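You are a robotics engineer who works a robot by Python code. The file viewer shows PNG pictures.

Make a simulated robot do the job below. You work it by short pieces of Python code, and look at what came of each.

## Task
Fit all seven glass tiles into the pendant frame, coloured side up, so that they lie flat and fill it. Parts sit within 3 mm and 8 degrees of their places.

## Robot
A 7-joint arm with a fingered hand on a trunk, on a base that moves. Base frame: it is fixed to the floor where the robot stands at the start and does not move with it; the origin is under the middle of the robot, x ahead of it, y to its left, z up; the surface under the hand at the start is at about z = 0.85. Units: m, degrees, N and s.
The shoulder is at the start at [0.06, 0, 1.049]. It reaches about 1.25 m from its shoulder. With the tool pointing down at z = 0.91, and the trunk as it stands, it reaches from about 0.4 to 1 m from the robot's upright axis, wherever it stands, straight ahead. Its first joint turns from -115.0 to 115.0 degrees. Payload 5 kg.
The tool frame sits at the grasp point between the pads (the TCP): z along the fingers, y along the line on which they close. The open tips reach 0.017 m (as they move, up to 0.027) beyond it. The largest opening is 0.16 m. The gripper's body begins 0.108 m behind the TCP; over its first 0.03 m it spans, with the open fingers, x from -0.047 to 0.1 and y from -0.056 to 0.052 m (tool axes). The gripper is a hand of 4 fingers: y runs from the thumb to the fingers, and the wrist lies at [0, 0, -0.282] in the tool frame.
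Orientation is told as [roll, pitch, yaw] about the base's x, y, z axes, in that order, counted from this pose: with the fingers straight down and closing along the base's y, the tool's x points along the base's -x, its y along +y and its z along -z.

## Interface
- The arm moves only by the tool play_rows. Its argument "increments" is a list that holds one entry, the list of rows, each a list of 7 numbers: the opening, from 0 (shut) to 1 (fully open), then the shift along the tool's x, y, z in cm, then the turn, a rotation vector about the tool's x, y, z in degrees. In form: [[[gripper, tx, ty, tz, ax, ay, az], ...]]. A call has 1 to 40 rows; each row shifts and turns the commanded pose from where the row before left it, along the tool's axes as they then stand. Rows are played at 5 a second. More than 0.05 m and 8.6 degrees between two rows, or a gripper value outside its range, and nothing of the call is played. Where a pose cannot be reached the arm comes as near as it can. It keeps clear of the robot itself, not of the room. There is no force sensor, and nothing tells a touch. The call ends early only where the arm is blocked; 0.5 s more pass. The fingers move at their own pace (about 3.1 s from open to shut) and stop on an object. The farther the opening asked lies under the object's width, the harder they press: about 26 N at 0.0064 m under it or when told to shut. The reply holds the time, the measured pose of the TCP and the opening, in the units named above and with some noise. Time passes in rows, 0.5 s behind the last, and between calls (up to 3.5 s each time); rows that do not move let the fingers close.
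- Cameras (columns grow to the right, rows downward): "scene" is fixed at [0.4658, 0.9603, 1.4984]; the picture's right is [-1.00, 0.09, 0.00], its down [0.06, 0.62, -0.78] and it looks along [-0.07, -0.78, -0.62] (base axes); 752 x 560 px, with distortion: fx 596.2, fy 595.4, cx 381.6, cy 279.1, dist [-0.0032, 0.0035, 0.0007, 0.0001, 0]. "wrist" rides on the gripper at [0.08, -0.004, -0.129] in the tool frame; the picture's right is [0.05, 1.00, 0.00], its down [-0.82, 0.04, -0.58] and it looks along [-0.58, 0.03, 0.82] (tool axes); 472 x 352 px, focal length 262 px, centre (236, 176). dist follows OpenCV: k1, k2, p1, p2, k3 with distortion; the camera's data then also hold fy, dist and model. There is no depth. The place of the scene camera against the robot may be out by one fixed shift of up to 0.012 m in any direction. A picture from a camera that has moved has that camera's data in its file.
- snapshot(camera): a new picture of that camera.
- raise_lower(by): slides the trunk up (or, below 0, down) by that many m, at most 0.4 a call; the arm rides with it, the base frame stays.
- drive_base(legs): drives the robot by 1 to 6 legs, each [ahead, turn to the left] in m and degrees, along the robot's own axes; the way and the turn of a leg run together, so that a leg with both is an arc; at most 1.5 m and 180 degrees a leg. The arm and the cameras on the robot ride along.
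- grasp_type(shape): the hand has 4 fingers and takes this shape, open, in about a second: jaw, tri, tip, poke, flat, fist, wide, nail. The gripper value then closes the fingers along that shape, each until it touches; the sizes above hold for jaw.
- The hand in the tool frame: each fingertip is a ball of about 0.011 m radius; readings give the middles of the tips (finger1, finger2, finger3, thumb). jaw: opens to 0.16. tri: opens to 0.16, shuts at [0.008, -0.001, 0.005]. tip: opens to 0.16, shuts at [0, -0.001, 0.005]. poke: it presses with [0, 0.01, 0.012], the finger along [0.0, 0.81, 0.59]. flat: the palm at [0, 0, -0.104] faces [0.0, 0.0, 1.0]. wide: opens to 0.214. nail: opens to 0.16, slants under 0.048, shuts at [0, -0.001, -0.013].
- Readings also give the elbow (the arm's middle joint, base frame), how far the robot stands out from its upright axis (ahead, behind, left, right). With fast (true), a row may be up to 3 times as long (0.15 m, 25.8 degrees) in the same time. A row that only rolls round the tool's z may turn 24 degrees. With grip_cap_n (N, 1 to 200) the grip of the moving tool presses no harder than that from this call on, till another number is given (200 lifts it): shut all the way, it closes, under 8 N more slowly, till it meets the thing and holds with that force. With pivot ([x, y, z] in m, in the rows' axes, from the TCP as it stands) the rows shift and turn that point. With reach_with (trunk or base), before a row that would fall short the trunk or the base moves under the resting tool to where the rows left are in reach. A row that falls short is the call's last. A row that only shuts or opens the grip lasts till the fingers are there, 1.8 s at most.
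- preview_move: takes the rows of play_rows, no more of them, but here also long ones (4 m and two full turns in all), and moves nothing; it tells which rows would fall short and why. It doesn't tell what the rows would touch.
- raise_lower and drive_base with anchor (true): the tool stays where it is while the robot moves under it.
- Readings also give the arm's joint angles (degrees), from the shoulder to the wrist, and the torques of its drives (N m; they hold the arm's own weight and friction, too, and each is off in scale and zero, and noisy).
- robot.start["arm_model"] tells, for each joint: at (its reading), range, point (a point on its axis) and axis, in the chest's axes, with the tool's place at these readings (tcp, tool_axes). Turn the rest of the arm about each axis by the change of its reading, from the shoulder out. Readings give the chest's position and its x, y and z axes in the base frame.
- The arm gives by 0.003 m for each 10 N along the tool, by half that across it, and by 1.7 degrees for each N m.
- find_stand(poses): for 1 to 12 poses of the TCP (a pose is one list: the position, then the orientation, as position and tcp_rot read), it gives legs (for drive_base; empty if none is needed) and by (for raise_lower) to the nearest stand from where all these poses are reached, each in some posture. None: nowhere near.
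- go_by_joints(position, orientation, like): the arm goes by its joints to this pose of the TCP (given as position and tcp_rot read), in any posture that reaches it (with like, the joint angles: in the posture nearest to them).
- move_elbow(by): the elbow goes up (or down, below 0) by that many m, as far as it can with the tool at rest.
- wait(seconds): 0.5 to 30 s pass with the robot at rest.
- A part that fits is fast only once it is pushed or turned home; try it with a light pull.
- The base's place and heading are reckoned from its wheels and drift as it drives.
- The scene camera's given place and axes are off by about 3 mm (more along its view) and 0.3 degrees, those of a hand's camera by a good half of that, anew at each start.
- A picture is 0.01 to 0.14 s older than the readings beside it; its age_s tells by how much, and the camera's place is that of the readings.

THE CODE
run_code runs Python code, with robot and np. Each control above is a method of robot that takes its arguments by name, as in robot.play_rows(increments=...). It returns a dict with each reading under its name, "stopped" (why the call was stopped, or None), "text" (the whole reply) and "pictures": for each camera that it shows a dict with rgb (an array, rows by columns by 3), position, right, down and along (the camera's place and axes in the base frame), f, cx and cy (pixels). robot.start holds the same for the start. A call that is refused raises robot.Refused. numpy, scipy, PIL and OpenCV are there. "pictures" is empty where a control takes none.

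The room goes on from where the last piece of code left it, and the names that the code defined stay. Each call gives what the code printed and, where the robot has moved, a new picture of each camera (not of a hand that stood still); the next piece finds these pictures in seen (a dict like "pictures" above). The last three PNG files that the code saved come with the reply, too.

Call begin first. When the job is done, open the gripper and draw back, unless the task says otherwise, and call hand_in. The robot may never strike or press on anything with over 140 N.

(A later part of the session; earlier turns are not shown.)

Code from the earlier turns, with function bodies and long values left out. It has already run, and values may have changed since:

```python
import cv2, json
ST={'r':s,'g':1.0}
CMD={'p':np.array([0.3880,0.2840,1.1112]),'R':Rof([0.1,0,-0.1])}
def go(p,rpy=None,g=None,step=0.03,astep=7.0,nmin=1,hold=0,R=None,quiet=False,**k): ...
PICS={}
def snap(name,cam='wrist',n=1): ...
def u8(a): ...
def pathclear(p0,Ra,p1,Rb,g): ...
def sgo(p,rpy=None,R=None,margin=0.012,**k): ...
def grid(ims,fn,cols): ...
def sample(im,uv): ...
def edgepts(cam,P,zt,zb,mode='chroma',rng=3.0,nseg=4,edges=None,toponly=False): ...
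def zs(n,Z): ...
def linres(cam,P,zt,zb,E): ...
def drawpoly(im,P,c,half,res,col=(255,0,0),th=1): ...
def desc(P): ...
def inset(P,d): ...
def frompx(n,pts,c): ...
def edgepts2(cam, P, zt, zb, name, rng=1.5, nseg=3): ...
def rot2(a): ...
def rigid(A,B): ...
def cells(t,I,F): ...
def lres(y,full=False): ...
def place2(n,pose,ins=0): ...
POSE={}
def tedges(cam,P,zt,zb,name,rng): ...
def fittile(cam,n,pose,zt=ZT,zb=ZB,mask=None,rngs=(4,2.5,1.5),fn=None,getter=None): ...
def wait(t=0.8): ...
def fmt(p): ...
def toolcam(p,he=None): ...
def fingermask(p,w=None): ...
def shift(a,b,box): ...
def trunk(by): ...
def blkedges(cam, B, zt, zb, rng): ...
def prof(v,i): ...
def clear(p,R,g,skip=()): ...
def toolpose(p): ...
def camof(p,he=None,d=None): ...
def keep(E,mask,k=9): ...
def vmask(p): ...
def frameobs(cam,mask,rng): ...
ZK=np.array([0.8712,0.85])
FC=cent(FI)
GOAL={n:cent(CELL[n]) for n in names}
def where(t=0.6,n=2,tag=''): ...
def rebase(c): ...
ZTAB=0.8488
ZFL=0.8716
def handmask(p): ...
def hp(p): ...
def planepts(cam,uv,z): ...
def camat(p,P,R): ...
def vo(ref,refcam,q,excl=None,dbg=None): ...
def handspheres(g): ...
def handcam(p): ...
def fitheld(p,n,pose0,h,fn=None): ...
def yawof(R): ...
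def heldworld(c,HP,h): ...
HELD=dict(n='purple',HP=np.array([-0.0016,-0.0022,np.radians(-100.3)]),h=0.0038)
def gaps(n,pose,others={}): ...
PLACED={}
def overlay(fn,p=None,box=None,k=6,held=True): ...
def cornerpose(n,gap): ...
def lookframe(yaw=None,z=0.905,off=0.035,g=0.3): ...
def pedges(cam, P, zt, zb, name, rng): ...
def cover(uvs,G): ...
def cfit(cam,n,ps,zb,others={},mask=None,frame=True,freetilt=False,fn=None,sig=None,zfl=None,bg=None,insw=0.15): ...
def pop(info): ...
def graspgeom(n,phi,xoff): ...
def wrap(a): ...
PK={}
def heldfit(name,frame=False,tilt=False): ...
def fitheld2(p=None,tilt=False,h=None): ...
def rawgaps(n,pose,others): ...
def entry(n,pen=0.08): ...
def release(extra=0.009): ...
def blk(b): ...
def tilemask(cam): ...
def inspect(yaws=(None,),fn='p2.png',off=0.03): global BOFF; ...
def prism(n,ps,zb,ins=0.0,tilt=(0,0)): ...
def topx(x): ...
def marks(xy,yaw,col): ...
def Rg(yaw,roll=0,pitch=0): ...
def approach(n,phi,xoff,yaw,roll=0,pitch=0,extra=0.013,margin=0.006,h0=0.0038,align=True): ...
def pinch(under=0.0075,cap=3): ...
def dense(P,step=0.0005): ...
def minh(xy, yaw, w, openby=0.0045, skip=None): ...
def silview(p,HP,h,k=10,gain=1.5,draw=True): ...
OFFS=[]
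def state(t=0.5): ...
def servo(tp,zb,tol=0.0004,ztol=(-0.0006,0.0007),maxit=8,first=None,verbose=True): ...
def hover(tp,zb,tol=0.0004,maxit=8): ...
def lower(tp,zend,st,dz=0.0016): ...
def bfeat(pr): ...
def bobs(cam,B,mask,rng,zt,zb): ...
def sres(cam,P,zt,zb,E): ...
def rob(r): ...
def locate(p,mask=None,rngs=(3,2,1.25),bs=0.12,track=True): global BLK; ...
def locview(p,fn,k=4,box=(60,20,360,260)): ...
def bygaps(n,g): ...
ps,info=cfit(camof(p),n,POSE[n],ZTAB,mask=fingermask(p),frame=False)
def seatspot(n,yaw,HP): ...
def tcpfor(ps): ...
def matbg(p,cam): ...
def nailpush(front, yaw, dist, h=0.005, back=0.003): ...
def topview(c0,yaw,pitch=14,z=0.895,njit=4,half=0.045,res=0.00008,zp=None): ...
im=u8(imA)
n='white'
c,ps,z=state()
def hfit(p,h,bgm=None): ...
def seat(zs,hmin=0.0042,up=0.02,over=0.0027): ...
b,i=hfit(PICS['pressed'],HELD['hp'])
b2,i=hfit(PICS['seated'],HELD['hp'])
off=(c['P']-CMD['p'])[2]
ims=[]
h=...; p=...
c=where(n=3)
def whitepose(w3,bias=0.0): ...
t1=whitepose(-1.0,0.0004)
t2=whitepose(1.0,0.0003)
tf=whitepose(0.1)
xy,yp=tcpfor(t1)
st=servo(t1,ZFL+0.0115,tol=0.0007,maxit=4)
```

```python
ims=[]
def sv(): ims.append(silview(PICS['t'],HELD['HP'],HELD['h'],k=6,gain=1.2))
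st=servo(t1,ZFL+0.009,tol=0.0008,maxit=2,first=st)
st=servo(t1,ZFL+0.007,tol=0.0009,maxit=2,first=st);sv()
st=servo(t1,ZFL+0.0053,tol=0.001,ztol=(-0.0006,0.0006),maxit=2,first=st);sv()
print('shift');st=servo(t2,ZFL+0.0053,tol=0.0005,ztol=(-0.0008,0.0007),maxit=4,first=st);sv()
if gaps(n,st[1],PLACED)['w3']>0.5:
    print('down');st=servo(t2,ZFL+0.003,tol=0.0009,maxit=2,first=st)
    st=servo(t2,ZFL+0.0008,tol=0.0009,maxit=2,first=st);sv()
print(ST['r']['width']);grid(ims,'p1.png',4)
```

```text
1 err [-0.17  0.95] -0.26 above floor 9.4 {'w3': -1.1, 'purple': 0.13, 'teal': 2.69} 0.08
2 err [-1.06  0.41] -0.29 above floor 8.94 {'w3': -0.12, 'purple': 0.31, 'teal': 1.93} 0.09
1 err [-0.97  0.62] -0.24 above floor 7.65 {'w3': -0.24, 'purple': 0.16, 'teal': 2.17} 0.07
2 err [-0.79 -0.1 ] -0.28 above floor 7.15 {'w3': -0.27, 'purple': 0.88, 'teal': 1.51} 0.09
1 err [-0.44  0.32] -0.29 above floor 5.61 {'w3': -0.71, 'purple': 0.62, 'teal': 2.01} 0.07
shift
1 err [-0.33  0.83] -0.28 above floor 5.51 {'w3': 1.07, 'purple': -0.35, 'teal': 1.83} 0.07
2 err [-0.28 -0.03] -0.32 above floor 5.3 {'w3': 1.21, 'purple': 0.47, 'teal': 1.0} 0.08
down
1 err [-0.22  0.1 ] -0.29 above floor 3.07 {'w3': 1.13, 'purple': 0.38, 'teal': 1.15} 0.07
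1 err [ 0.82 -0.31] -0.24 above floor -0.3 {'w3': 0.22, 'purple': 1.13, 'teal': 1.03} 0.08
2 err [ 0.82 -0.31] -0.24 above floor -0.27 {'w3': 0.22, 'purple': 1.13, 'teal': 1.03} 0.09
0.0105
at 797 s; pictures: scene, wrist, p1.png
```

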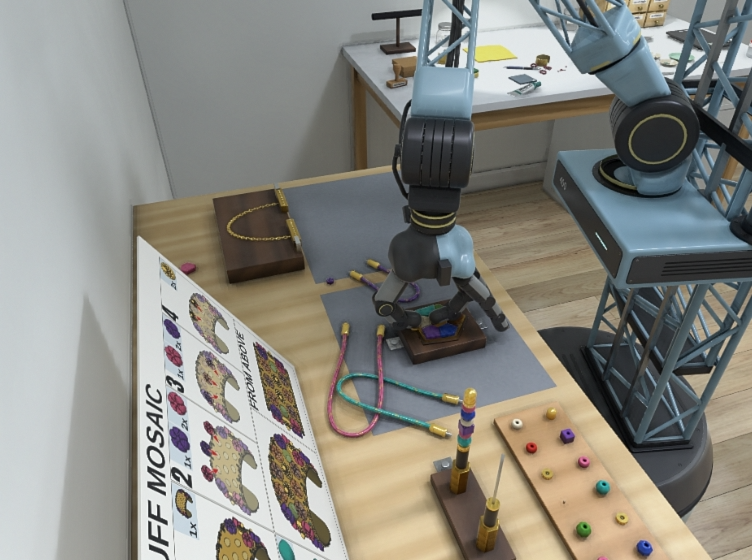

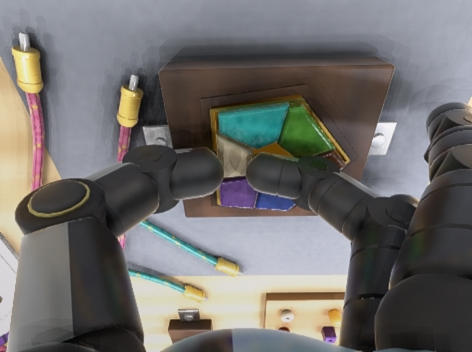

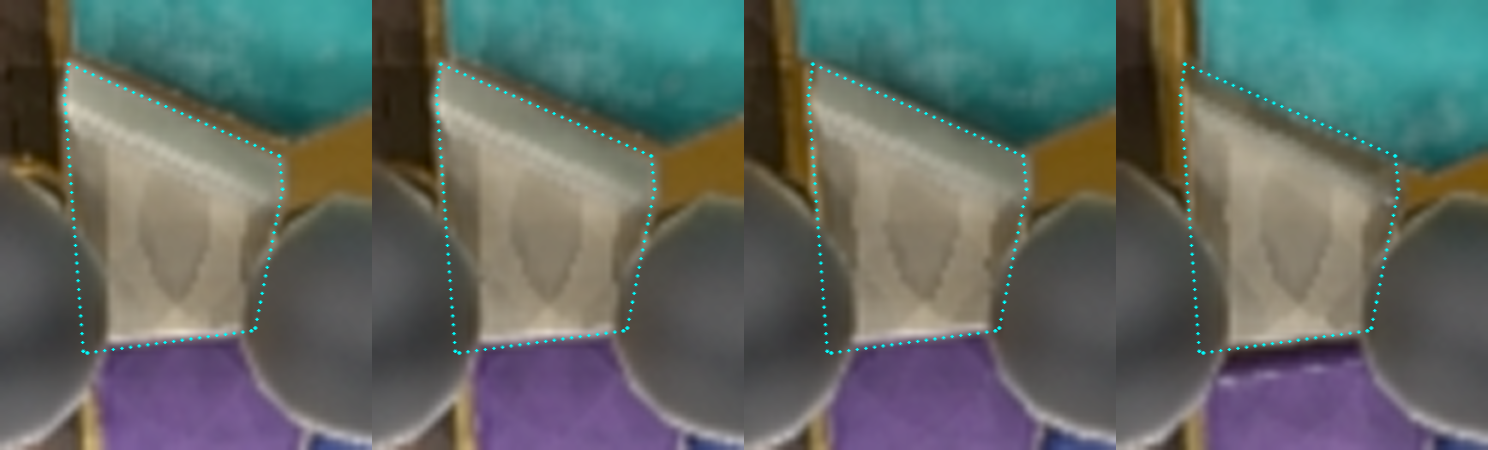

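```python
release(0.007);HELD['on']=False
def toppic(c0,yaw,fn='p1.png',extra={},**k):
    im,cams=topview(c0,yaw,**k);im=u8(im)
    for m,ps in {**PLACED,**extra}.items():
        for q in dense(place2(m,ps),0.001): cv2.circle(im,(int(((q[0]-FC[0]+0.045)/0.00008-0.5)*16),int(((FC[1]+0.045-q[1])/0.00008-0.5)*16)),20,(0,0,0) if m in PLACED else (255,0,0),-1,cv2.LINE_AA,4)
    grid([im],fn,1);print('block offset resid',np.mean([c['d'][6:] for c in cams],0).round(2));return im,cams
sgo(np.r_[FC,0.92],[0,0,10],margin=0.003,quiet=True)
imB,cB=toppic(FC+[0.0,-0.002],-77,extra={'pink':np.r_[GOAL['pink']+[0.0004,0],0]},pitch=16)
```

```text
release at (342.87, 304.94, -0.2) -0.27 {'w3': 0.22, 'purple': 1.12, 'teal': 1.03} w 0.0105
block offset resid [-0.08 -0.08  0.06]
at 813 s; pictures: scene, wrist, p1.png
```

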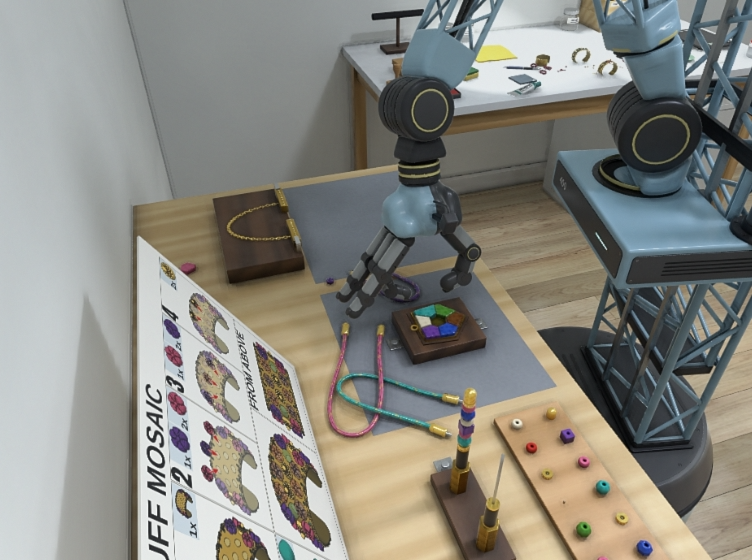

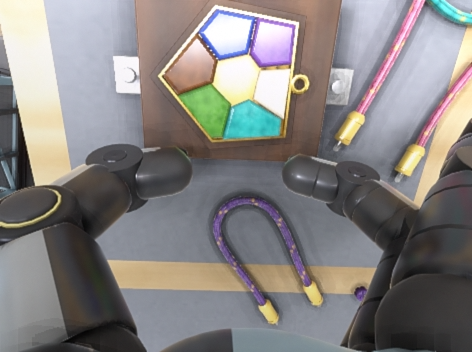

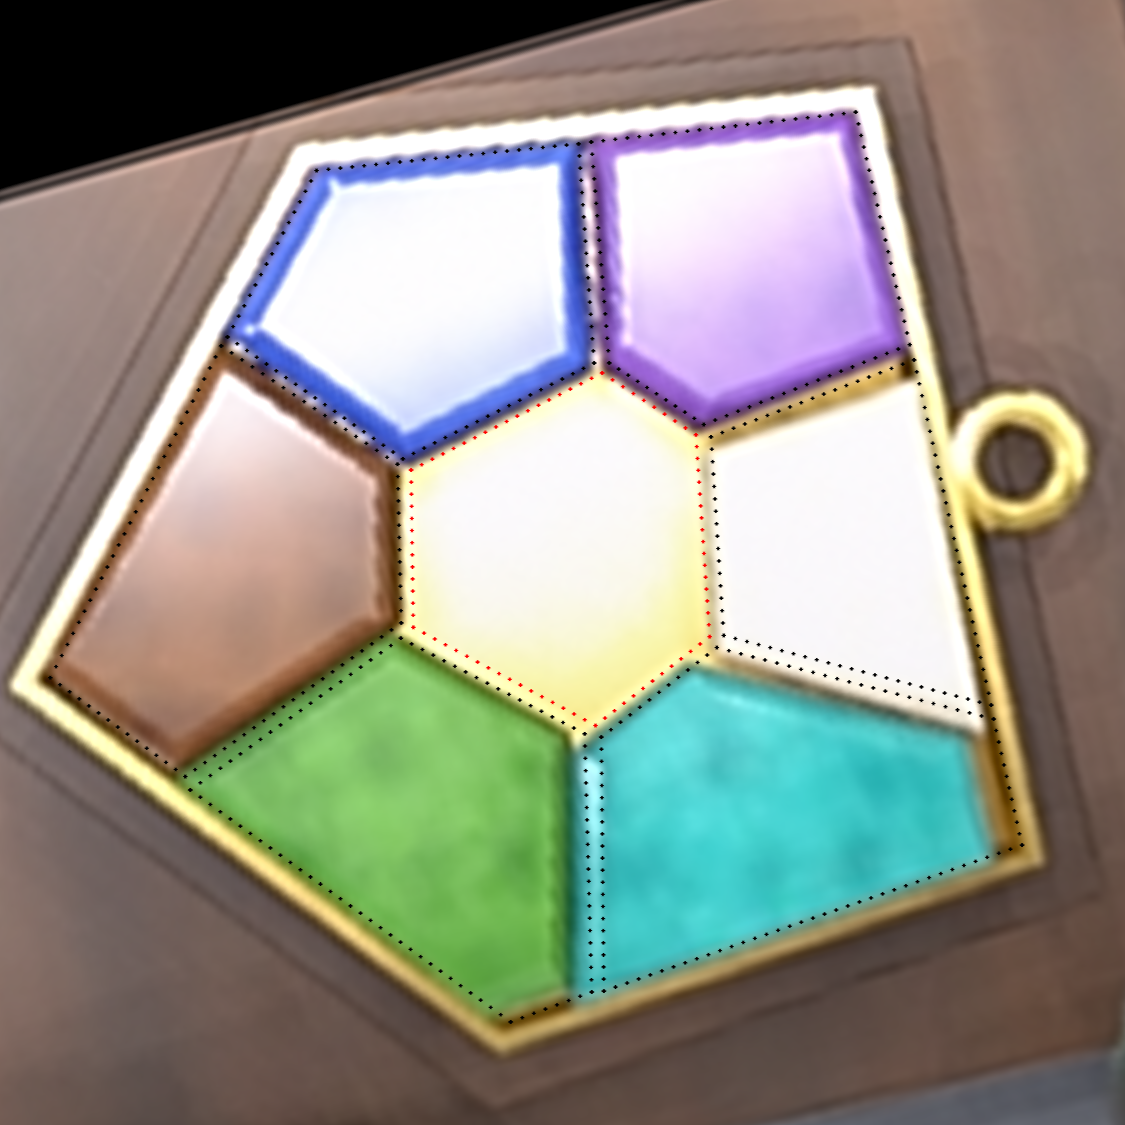

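```python
PLACED['teal']+=[-0.0019,-0.0011,0];PLACED['green']+=[-0.0013,0.0006,0];PLACED['white']+=[-0.0003,-0.0014,0]
def drag(m,vec,yaw=None,press=0.0011,at=(0,0)):
    vec=np.array(vec)*1e-3;d=vec/np.linalg.norm(vec)
    yaw=np.degrees(np.arctan2(-d[0],d[1])) if yaw is None else yaw
    R=Rg(yaw);xy=PLACED[m][:2]+np.array(at)*1e-3+R[:2,1]*0.0295;zt=ZFL+0.0082
    y0=np.degrees(yawof(CMD['R']));y0=y0-360 if y0>150 else y0
    sgo(np.r_[CMD['p'][:2],max(CMD['p'][2],0.905)],margin=0.0,quiet=True,step=0.006)
    if abs(yaw-y0)>150: sgo([*FC,0.91],[0,0,(yaw+y0)/2],margin=0.003,quiet=True)
    sgo([*xy,0.905],R=R,g=0.29,hold=2,margin=0.003,quiet=True);offs=[]
    for z in (0.008,0.005,0.0025):
        go(np.r_[xy,zt+z]-(np.mean(offs,0) if offs else 0),step=0.004,quiet=True);wait(0.5);c=locate(snap('t',n=2));offs.append(c['P']-CMD['p'])
    om=np.mean(offs,0);go(np.r_[xy,zt-press]-om,step=0.001,quiet=True);wait(0.5);c1=locate(snap('t',n=2),track=False);t1_=ST['r']['joint torques'][1]
    go(CMD['p']+np.r_[vec,0],step=0.0007,quiet=True);wait(0.5);c2=locate(snap('t',n=2),track=False)
    print(m,'h',((np.array([c1['P'][2],c2['P'][2]])-ZFL)*1e3).round(2),'hand moved',((c2['P']-c1['P'])[:2]*1e3).round(2),t1_,ST['r']['joint torques'][1])
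    go(CMD['p']+[0,0,0.012],step=0.003,quiet=True)
drag('teal',(3.0,0.6))
PLACED['teal']=bygaps('teal',{2:0.1,3:0.3});PLACED['white']+=[0.0003,0.0008,0]
imB,cB=toppic(FC+[0.0,-0.002],-77,pitch=18,njit=2)
```

```text
teal h [8.34 8.72] hand moved [3.36 0.26] -33.31 -32.14
block offset resid [-0.12 -0.09  0.1 ]
at 829 s; pictures: scene, wrist, p1.png
```

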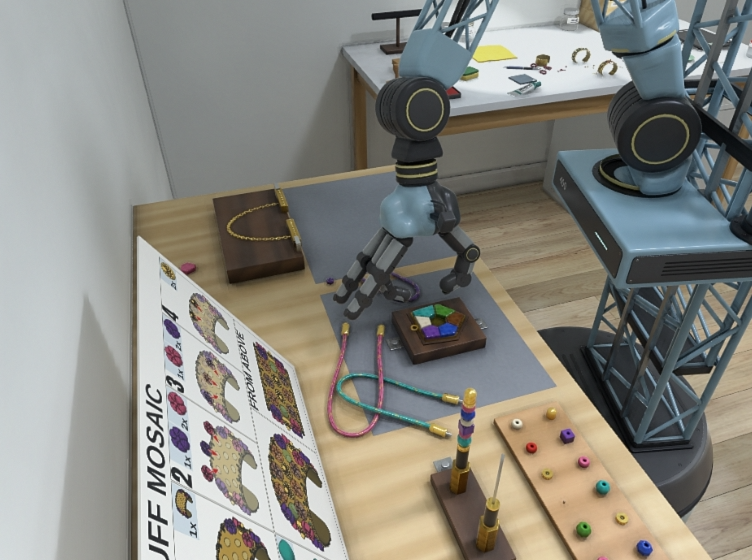

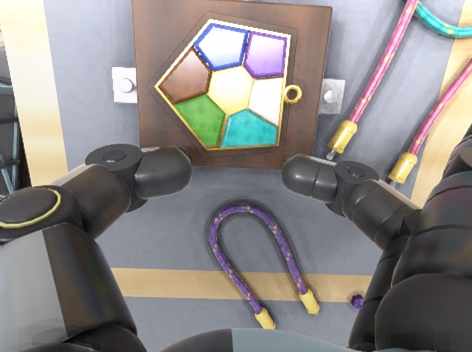

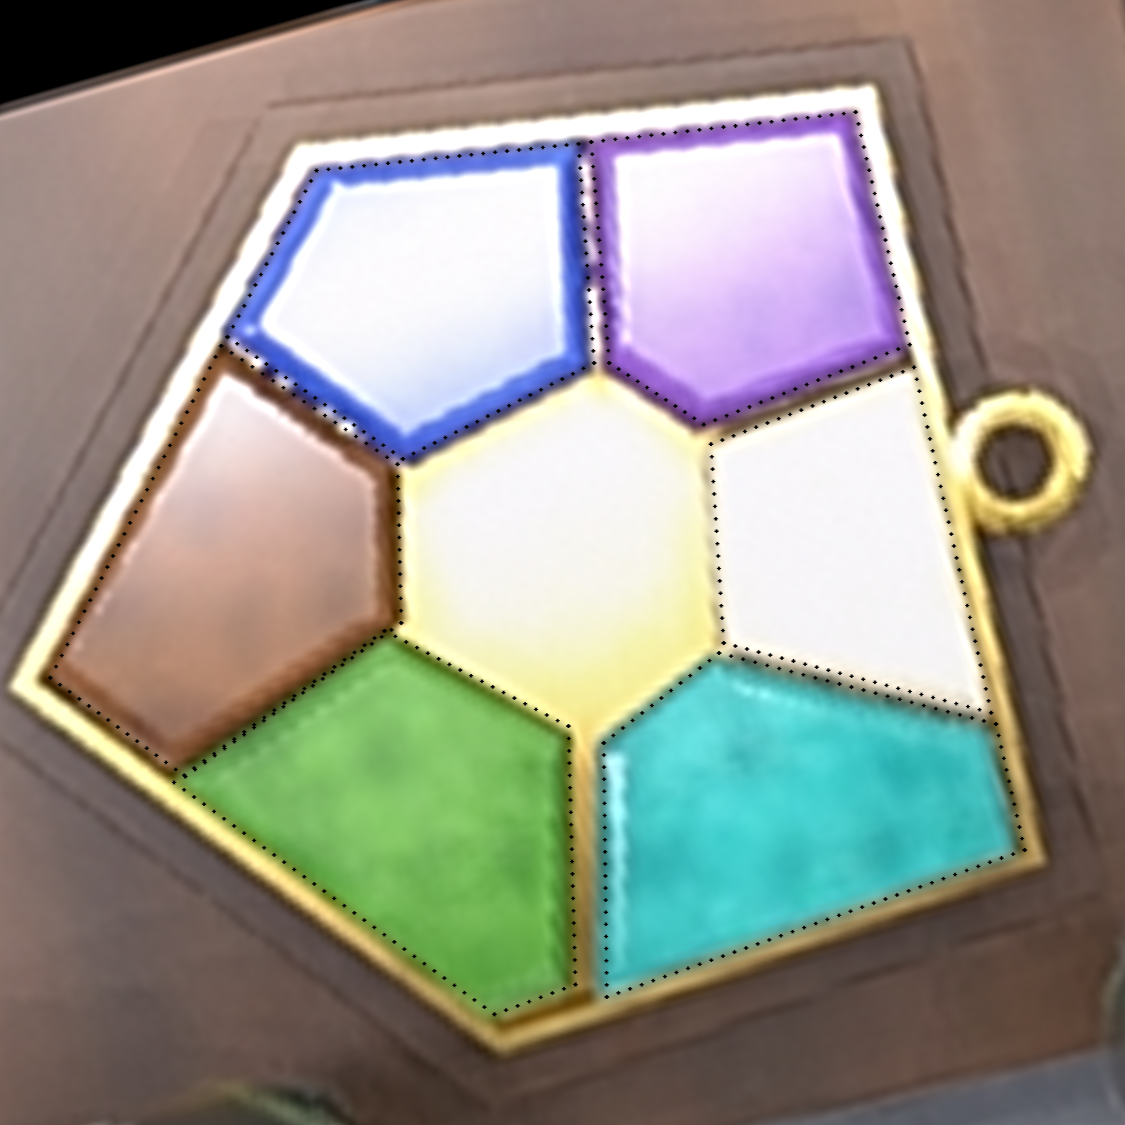

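```python
PLACED['teal']+=[-0.0004,0,0]
drag('green',(1.2,-2.2),yaw=-150,press=0.0013)
drag('purple',(1.0,1.6),yaw=-35,press=0.0013)
drag('blue',(-1.3,1.7),yaw=35,press=0.0013)
drag('brown',(-2.2,-0.3),yaw=97,press=0.0013)
PLACED['green']=bygaps('green',{1:0.2,2:0.3});PLACED['purple']=bygaps('purple',{3:0.2,4:0.2});PLACED['blue']=bygaps('blue',{4:0.2,0:0.2});PLACED['brown']=bygaps('brown',{0:0.2,1:0.3})
sgo(np.r_[CMD['p'][:2],0.92],margin=0.003,quiet=True);sgo(np.r_[FC,0.92],[0,0,10],margin=0.003,quiet=True)
imB,cB=toppic(FC+[0.0,-0.002],-77,pitch=18,njit=3)
```

```text
green h [8.07 8.16] hand moved [ 1.44 -1.89] -28.17 -28.91
purple h [8.41 8.44] hand moved [1.74 1.94] -32.85 -31.52
blue h [7.72 9.14] hand moved [-2.19  1.2 ] -27.37 -29.07
brown h [7.89 8.05] hand moved [-1.58 -0.26] -26.75 -24.63
block offset resid [-0.12 -0.06  0.14]
at 893 s; pictures: scene, wrist, p1.png
```

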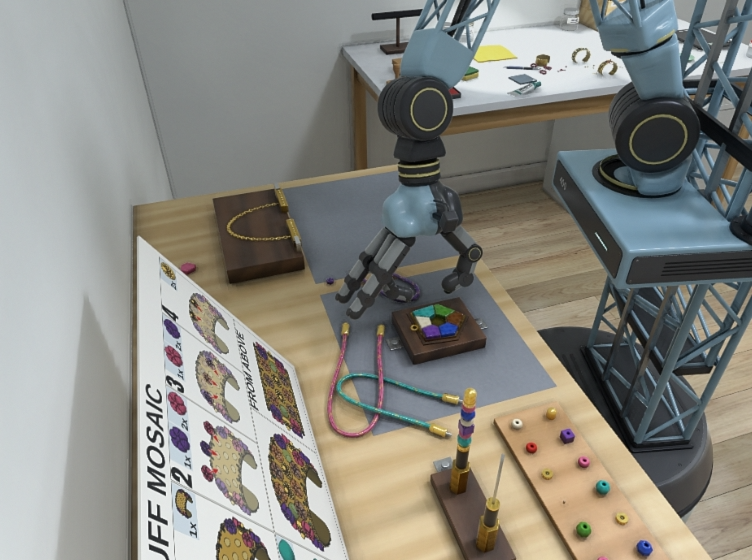

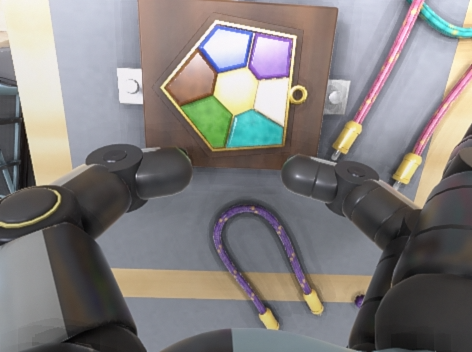

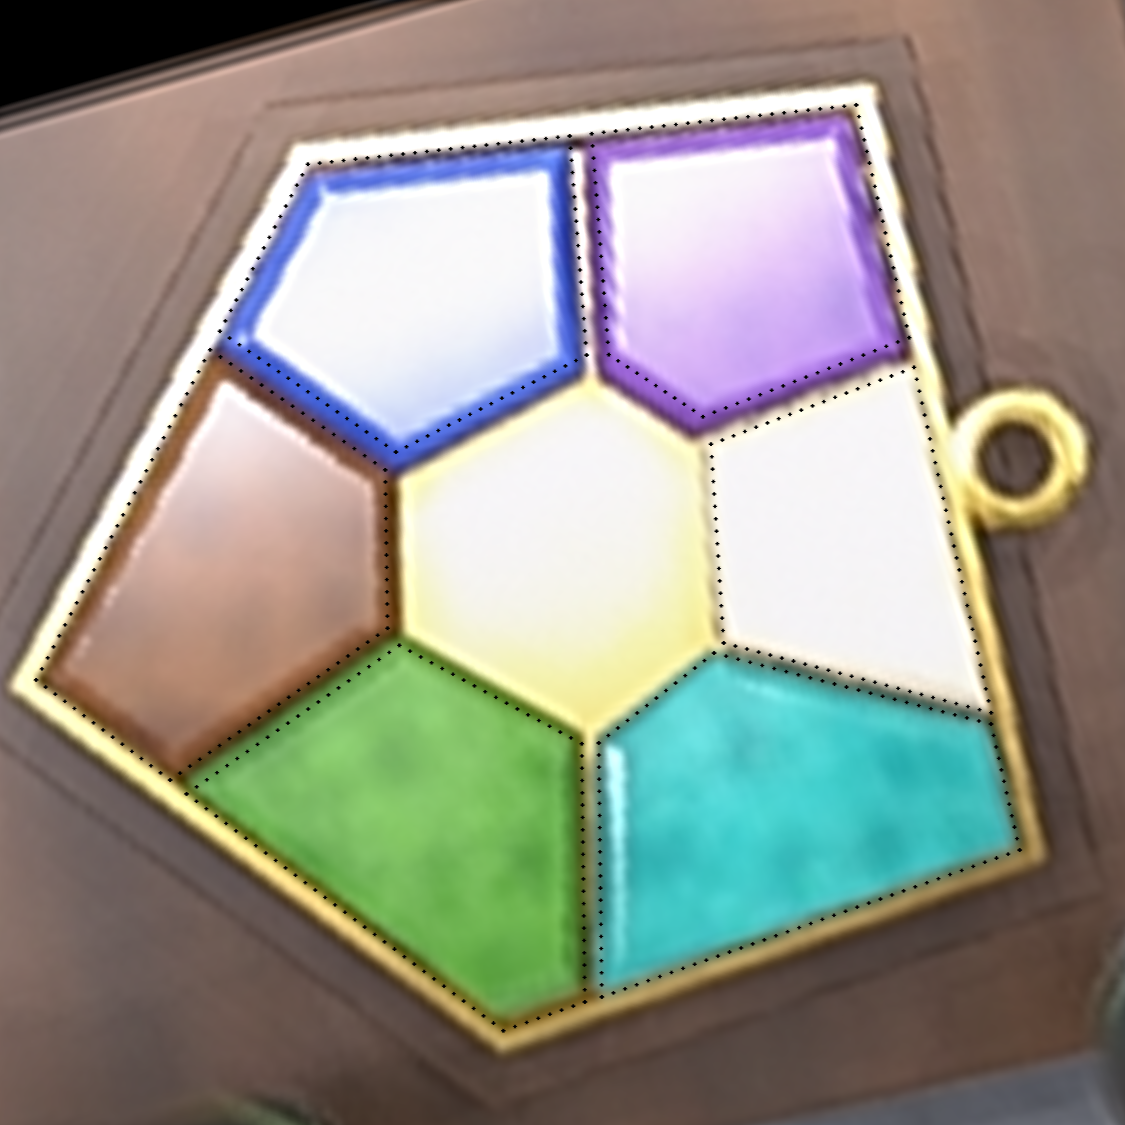

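```python
PLACED['blue']+=[0,-0.0009,0];PLACED['purple']+=[-0.0004,-0.0009,0];PLACED['brown']+=[0.0006,0,0];PLACED['green']+=[0,0.0004,0]
def nailpush(m,edge,dist,h=0.0052,back=0.003,yaw=None):
    P=place2(m,PLACED[m]);a,b=P[edge],P[(edge+1)%len(P)];front=(a+b)/2;e=(b-a)/np.linalg.norm(b-a);d=np.array([-e[1],e[0]])
    yw=np.degrees(np.arctan2(-d[0],d[1]));yw=yw-360 if yw>140 else yw
    g=0.29;half=0.0277;xy=front+d*(half-back);print(m,'yaw',round(yw),'minh',minh(xy+d*0.0015,yw,2*half,0))
    y0=np.degrees(yawof(CMD['R']));y0=y0-360 if y0>150 else y0
    sgo(np.r_[CMD['p'][:2],max(CMD['p'][2],0.905)],margin=0.0,quiet=True,step=0.006)
    if abs(yw-y0)>150: sgo([*FC,0.91],[0,0,(yw+y0)/2],margin=0.003,quiet=True)
    sgo([*xy,0.905],[0,0,yw],g=g,hold=2,margin=0.003,quiet=True);go([*xy,ZFL+0.015],step=0.004,quiet=True);offs=[];log=[]
    def to(P,its=2,track=True):
        for it in range(its):
            if offs: go(P-np.mean(offs,0),step=0.0015,quiet=True)
            wait(0.5);c=locate(snap('t',n=2),track=track)
            if track: offs.append(c['P']-CMD['p'])
            if np.abs(c['P']-P).max()<0.0007: break
        log.append((round(float(((c['P'][:2]-xy)@d-back)*1e3),1),round(float((c['P'][2]-ZFL)*1e3),1),round(float(np.cross(d,c['P'][:2]-xy)*1e3),1)))
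    to(np.r_[xy,ZFL+0.013]);to(np.r_[xy,ZFL+0.009]);to(np.r_[xy,ZFL+h]);to(np.r_[xy+d*back,ZFL+h],1);to(np.r_[xy+d*(back+dist),ZFL+h],1,False);print('  (past,h,side)',log)
    go(CMD['p']-np.r_[d*(dist+0.001),0],step=0.0015,quiet=True);go(CMD['p']+[0,0,0.012],step=0.003,quiet=True)
nailpush('green',2,0.0018)
nailpush('purple',4,0.002)
nailpush('blue',1,0.002)
PLACED['purple']=bygaps('purple',{3:0.4,4:0.4});PLACED['blue']=bygaps('blue',{4:0.4,0:0.4})
sgo(np.r_[CMD['p'][:2],0.92],margin=0.003,quiet=True)
imB,cB=toppic(FC+[0.0,0.0],-77,pitch=18,njit=3)
```

```text
green yaw -208 minh (0.0032, 'purple')
  (past,h,side) [(-2.7, 12.7, 0.7), (-2.8, 8.9, -0.2), (-3.4, 4.3, -0.3), (0.4, 4.0, -0.6), (1.4, 4.3, 0.0)]
purple yaw -33 minh (0.0065, 'blue')
  (past,h,side) [(-2.9, 15.0, 0.0), (-3.5, 8.5, -0.2), (-2.9, 5.0, -0.1), (-1.5, 5.0, -0.2), (-0.7, 5.3, -0.3)]
blue yaw 27 minh (0.0033, 'teal')
  (past,h,side) [(-2.4, 12.8, -1.1), (-3.3, 8.6, 0.3), (-3.0, 4.8, 0.1), (0.3, 4.7, 1.4), (1.7, 4.8, -0.4)]
block offset resid [-0.02 -0.16  0.09]
at 954 s; pictures: scene, wrist, p1.png
```

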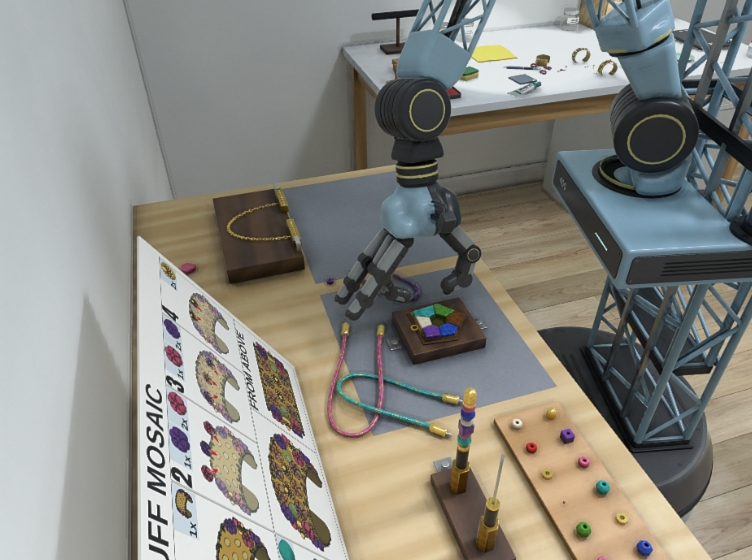

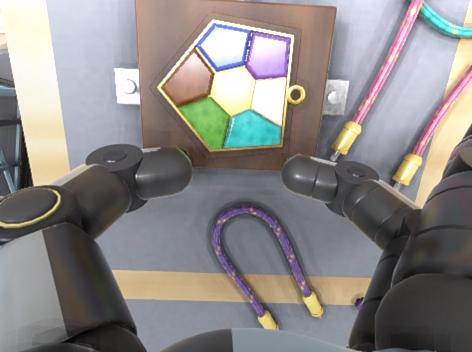

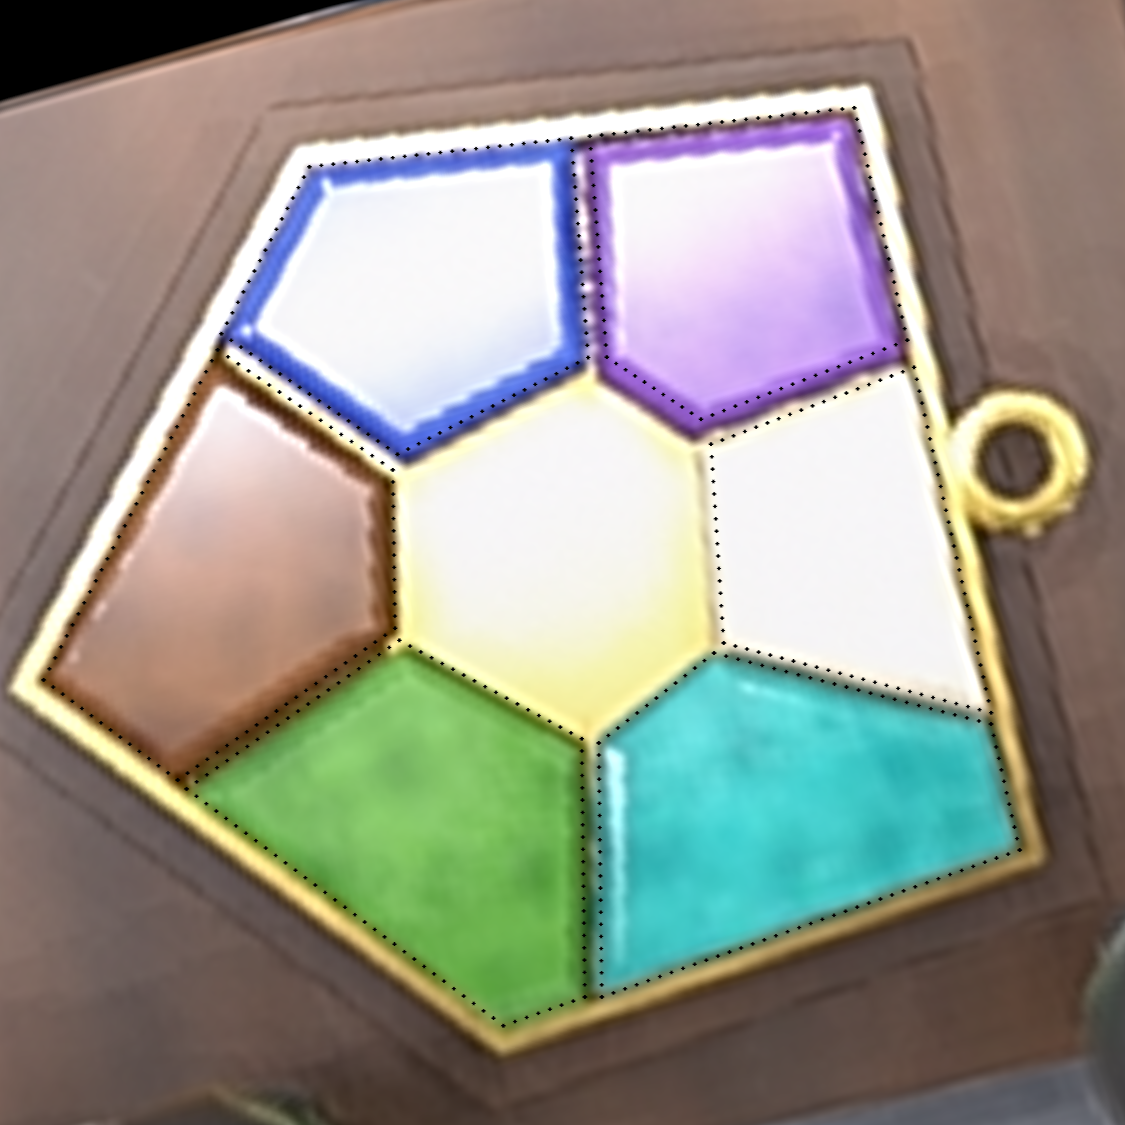

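```python
print(CMD['p'],np.degrees(yawof(CMD['R'])),ST['g'])
PLACED0={k:v.copy() for k,v in PLACED.items()}
PLACED['purple']=PLACED['purple']+[-0.0004,-0.0007,0]
PLACED['white']=PLACED['white']+[-0.0003,0.0002,0]
PLACED['blue']=PLACED['blue']+[0,-0.0002,0]
PLACED['brown']=PLACED['brown']+[0,-0.0003,0]
tp=entry('pink',pen=0.02);print(fmt(tp))
gc,w,P=graspgeom('pink',-87.6,0);print(gc,w,(P*1e3).round(1))
sgo([*CMD['p'][:2],0.96],margin=0.0,step=0.01,quiet=True)
sgo([0.45,0.27,0.99],[0,0,-20],margin=0.01)
print(pathclear(CMD['p'],CMD['R'],np.array([0.70,0.12,0.97]),Rg(38.4),0.3))
print(pathclear(np.array([0.70,0.12,0.97]),Rg(38.4),np.array([0.729,0.10,0.90]),Rg(38.4),0.3))
print(pathclear(np.array([0.729,0.10,0.90]),Rg(38.4),np.array([0.729,0.10,ZTAB+0.004]),Rg(38.4,1),0.2))
```

```text
[0.33424406 0.26689405 0.895     ] -77.0 0.3
entry [ 0.01 -0.34  0.  ] {'purple': 0.94, 'blue': 1.55, 'brown': 1.08, 'green': 0.96, 'teal': 1.23, 'white': 1.21}
(320.00, 303.84, 0.0)
[ 0.         -0.00066633] 0.02350853274715258 [[  7.6  11.2]
 [ -8.6  10.8]
 [-13.9   3.5]
 [ -6.8 -12.1]
 [  5.8 -12.5]
 [ 14.3   1.8]]
at [0.4475 0.2704 0.9925] [0.0, -0.1, -19.8] err mm [-2.5  0.4  2.5] deg [-0.03 -0.09  0.2 ] w 0.0481
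(0.03820462410727955, 'card')
(0.016032123670790828, 'wall')
(0.010332928128087423, 'nblock')
at 958 s; pictures: scene, wrist
```

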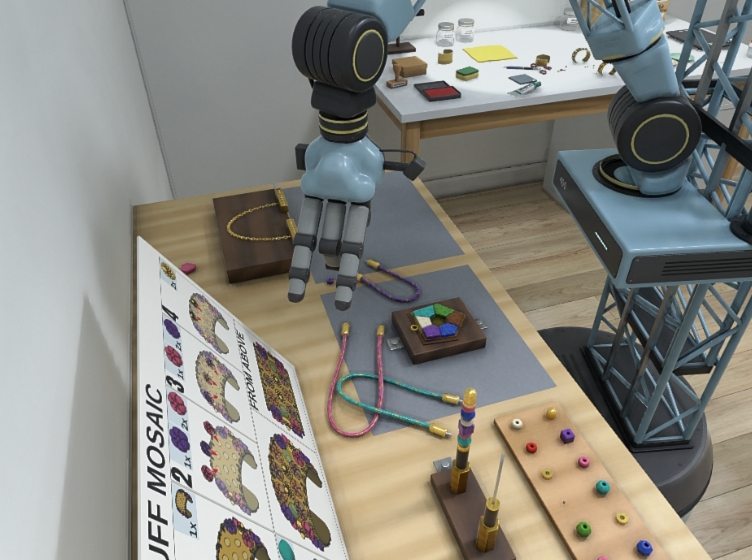

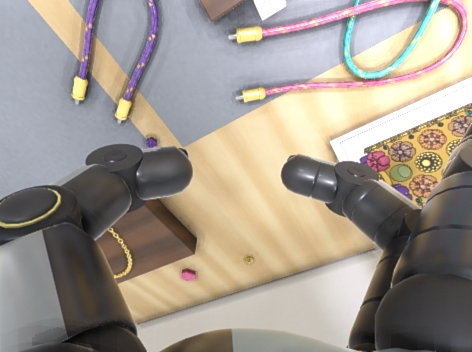

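```python
sgo([0.62,0.15,0.98],[0,0,38.4],margin=0.01)
sgo([0.70,0.10,0.93],[0,0,38.4],margin=0.008,step=0.02,g=0.185)
sgo([0.725,0.10,0.895],[0,0,38.4],margin=0.006,step=0.01)
wait();p=snap('t',n=3);cam=camof(p)
ps,info=cfit(cam,'pink',POSE['pink'],ZTAB,mask=fingermask(p),frame=False);im=pop(info);print(fmt(ps),fmt(POSE['pink']),info);grid([im],'p1.png',1)
print(ST['r']['joint angles'],ST['r']['elbow'])
```

```text
at [0.6174 0.149  0.9827] [0.3, -0.2, 38.4] err mm [-2.6 -1.   2.7] deg [0.36 0.03 0.  ] w 0.0481
at [0.6979 0.1026 0.9334] [0.1, -0.3, 38.2] err mm [-2.1  2.6  3.4] deg [ 0.26 -0.17 -0.2 ] w 0.0304
at [0.7231 0.1012 0.8971] [0.0, -0.3, 38.2] err mm [-1.9  1.2  2.1] deg [ 0.19 -0.24 -0.2 ] w 0.0301
Traceback (most recent call last):
  File "code101", line 5, in <module>
    ps,info=cfit(cam,'pink',POSE['pink'],ZTAB,mask=fingermask(p),frame=False);im=pop(info);print(fmt(ps),fmt(POSE['pink']),info);grid([im],'p1.png',1)
                                                                                 ~~~^^^^^^
  File "code49", line 62, in pop
    def pop(info): return info.pop('im')
                          ~~~~~~~~^^^^^^
KeyError: 'im'
at 964 s; pictures: scene, wrist
```

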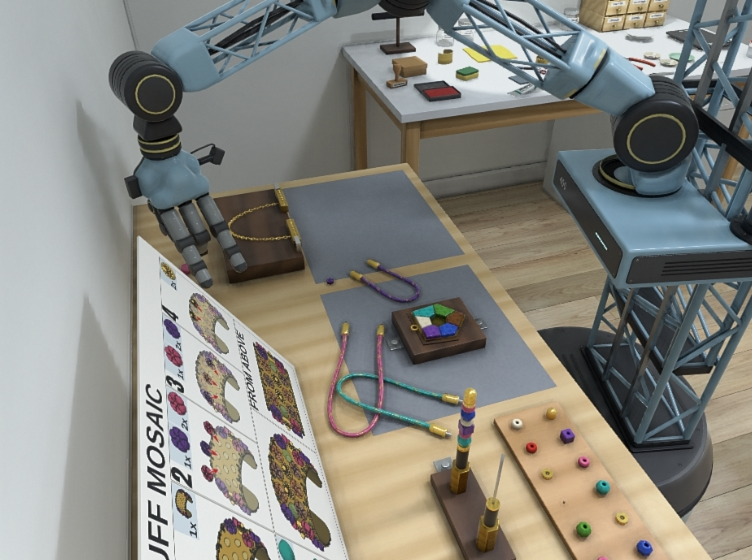

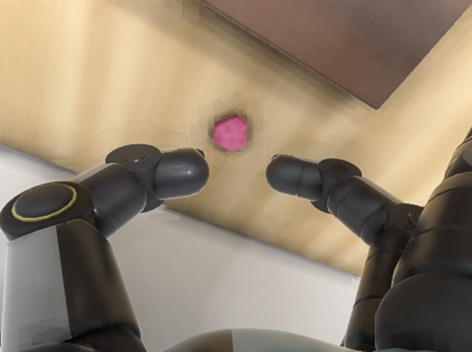

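```python
ims=[]
for k in range(6):
    ps,info=cfit(cam,'pink',POSE['pink']+[0,0,np.radians(60*k)],ZTAB,mask=fingermask(p),frame=False,fn=True);ims.append(pop(info));print(k,fmt(ps),info)
grid(ims,'p1.png',3)
```

```text
0 (729.62, 101.32, 126.1) {'ins': -0.02, 'rms': 0.35}
1 (729.82, 100.83, 191.1) {'ins': -0.05, 'rms': 1.16}
2 (729.71, 101.48, 247.7) {'ins': 0.11, 'rms': 0.48}
3 (729.67, 101.44, 364.8) {'ins': 0.06, 'rms': 0.84}
4 (729.64, 101.40, 366.0) {'ins': 0.09, 'rms': 0.58}
5 (729.84, 101.12, 422.1) {'ins': -0.01, 'rms': 1.21}
at 964 s; pictures: p1.png
```

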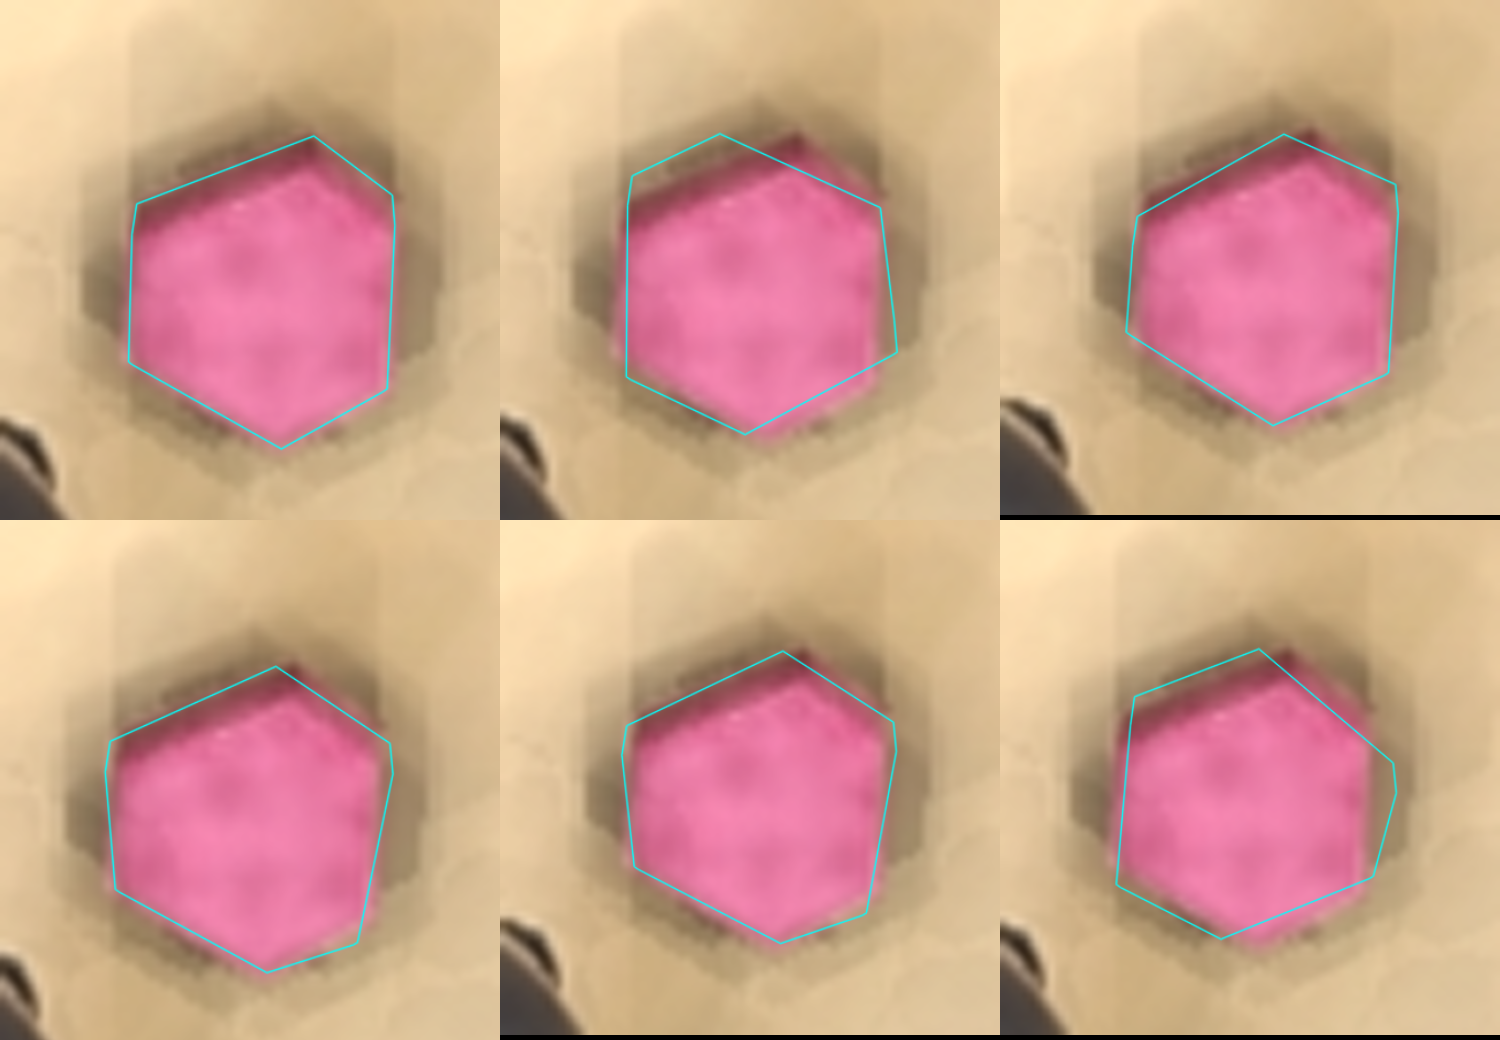

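```python
approach('pink',-87.6,-0.0005,38.4,roll=1,margin=0.004,h0=0.0048)
q=PICS['pre'];c=camof(q);ims=[]
for k in (0,2,4):
    ps,info=cfit(c,'pink',POSE['pink']+[0,0,np.radians(60*k)],ZTAB,mask=fingermask(q),frame=False,fn=True);ims.append(pop(info));print(k,fmt(ps),info)
grid(ims,'p1.png',3)
```

```text
tile (729.69, 101.20, 126.3) {'ins': 0.0, 'rms': 0.4} was (728.93, 99.77, 125.8)
0 h 4.38 err(hand) [-1.06  0.19] (728.15, 101.36, 126.2)
width 23.5 HP (-0.56, 0.85, 87.6)
0 (728.03, 101.25, 126.2) {'ins': -0.0, 'rms': 0.43}
2 (728.13, 101.36, 248.1) {'ins': 0.12, 'rms': 0.61}
4 (728.12, 101.35, 364.9) {'ins': 0.07, 'rms': 0.64}
at 970 s; pictures: scene, wrist, p1.png
```

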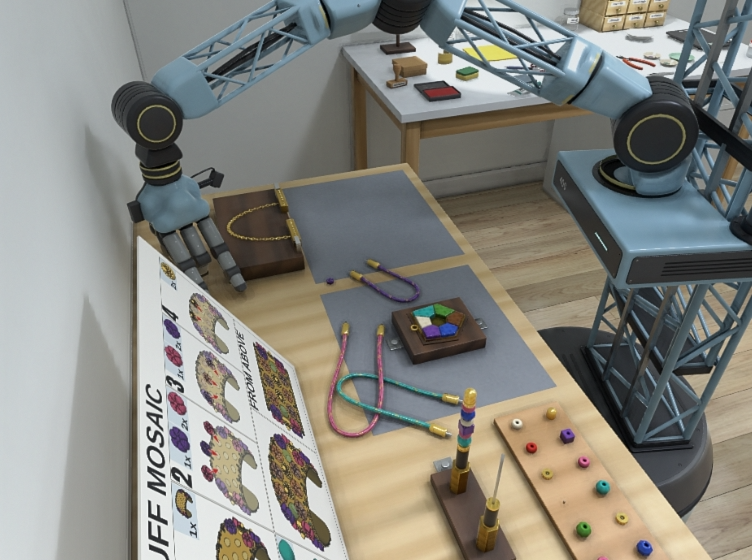

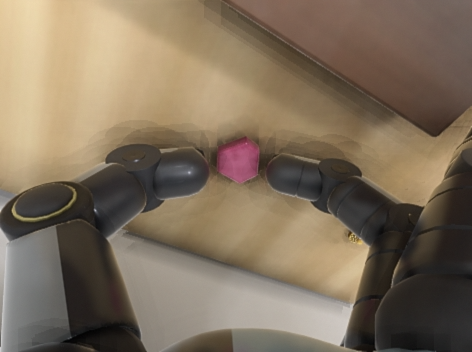

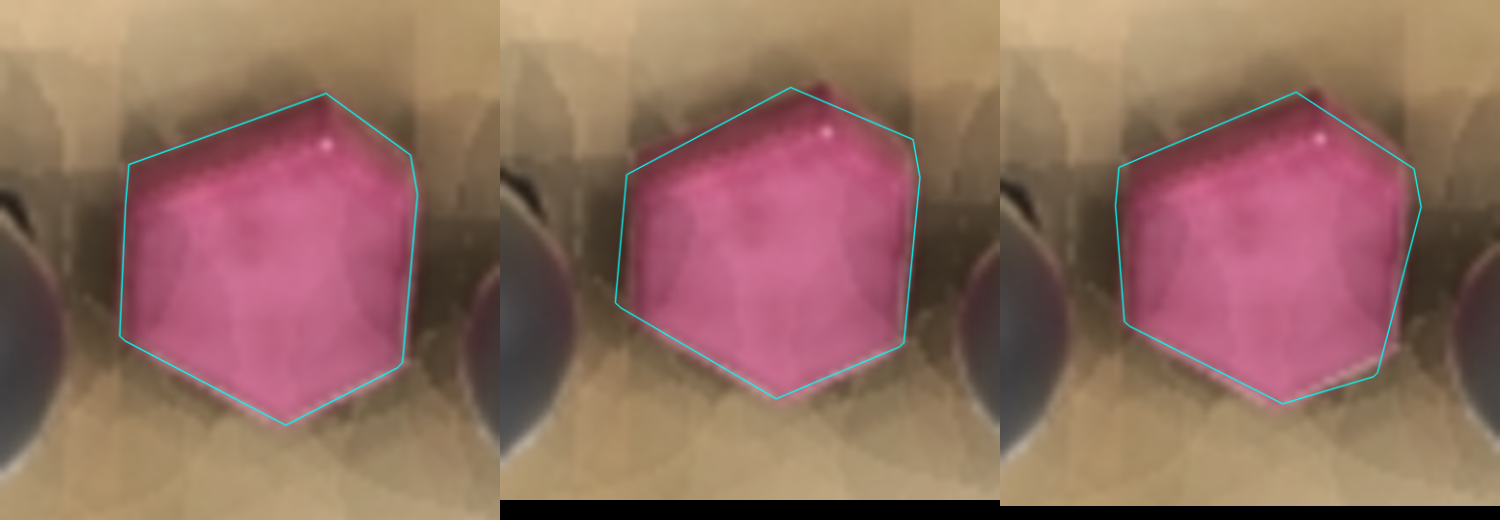

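```python
print(ST['r']['position'],ST['r']['tcp_rot'],CMD['p'],ST['r']['joint torques'])
pinch(cap=3.5)
p=PICS['lifted'];b,info=hfit(p,HELD['h']);print(fmt(b),info)
grid([silview(PICS[k],HELD['HP'],HELD['h'],k=8) for k in('pre','closed','lifted')],'p2.png',3)
```

```text
[0.7289, 0.1002, 0.8527] [0.8, -0.2, 38.6] [0.73174881 0.09996937 0.85127213] [0.22, -56.17, 12.18, -9.35, 0.19, -0.26, 0.07]
asked 9.5 width 0.0149 [[0.0302, 0.1089, -0.0034], [0.0002, 0.0162, -0.0126], [-0.0301, 0.1088, -0.0036], [0.0003, -0.0225, -0.0132]] [0.7308, 0.1009, 0.8541] [1.1, -0.1, 38.7]
0.0149 [[0.0298, 0.1079, -0.0033], [0.0002, 0.0162, -0.0126], [-0.0301, 0.1088, -0.0036], [0.0003, -0.0225, -0.0132]]
pre (-0.58, 0.85, 87.7) {'ins': -0.02, 'rms': 0.44}
closed (-0.58, -0.76, 85.9) {'ins': 0.03, 'rms': 0.53}
lifted (-0.67, -0.83, 86.2) {'ins': 0.04, 'rms': 0.54}
(-0.66, -0.84, 86.0) {'ins': 0.05, 'rms': 0.54}
at 976 s; pictures: scene, wrist, p1.png, p2.png
```

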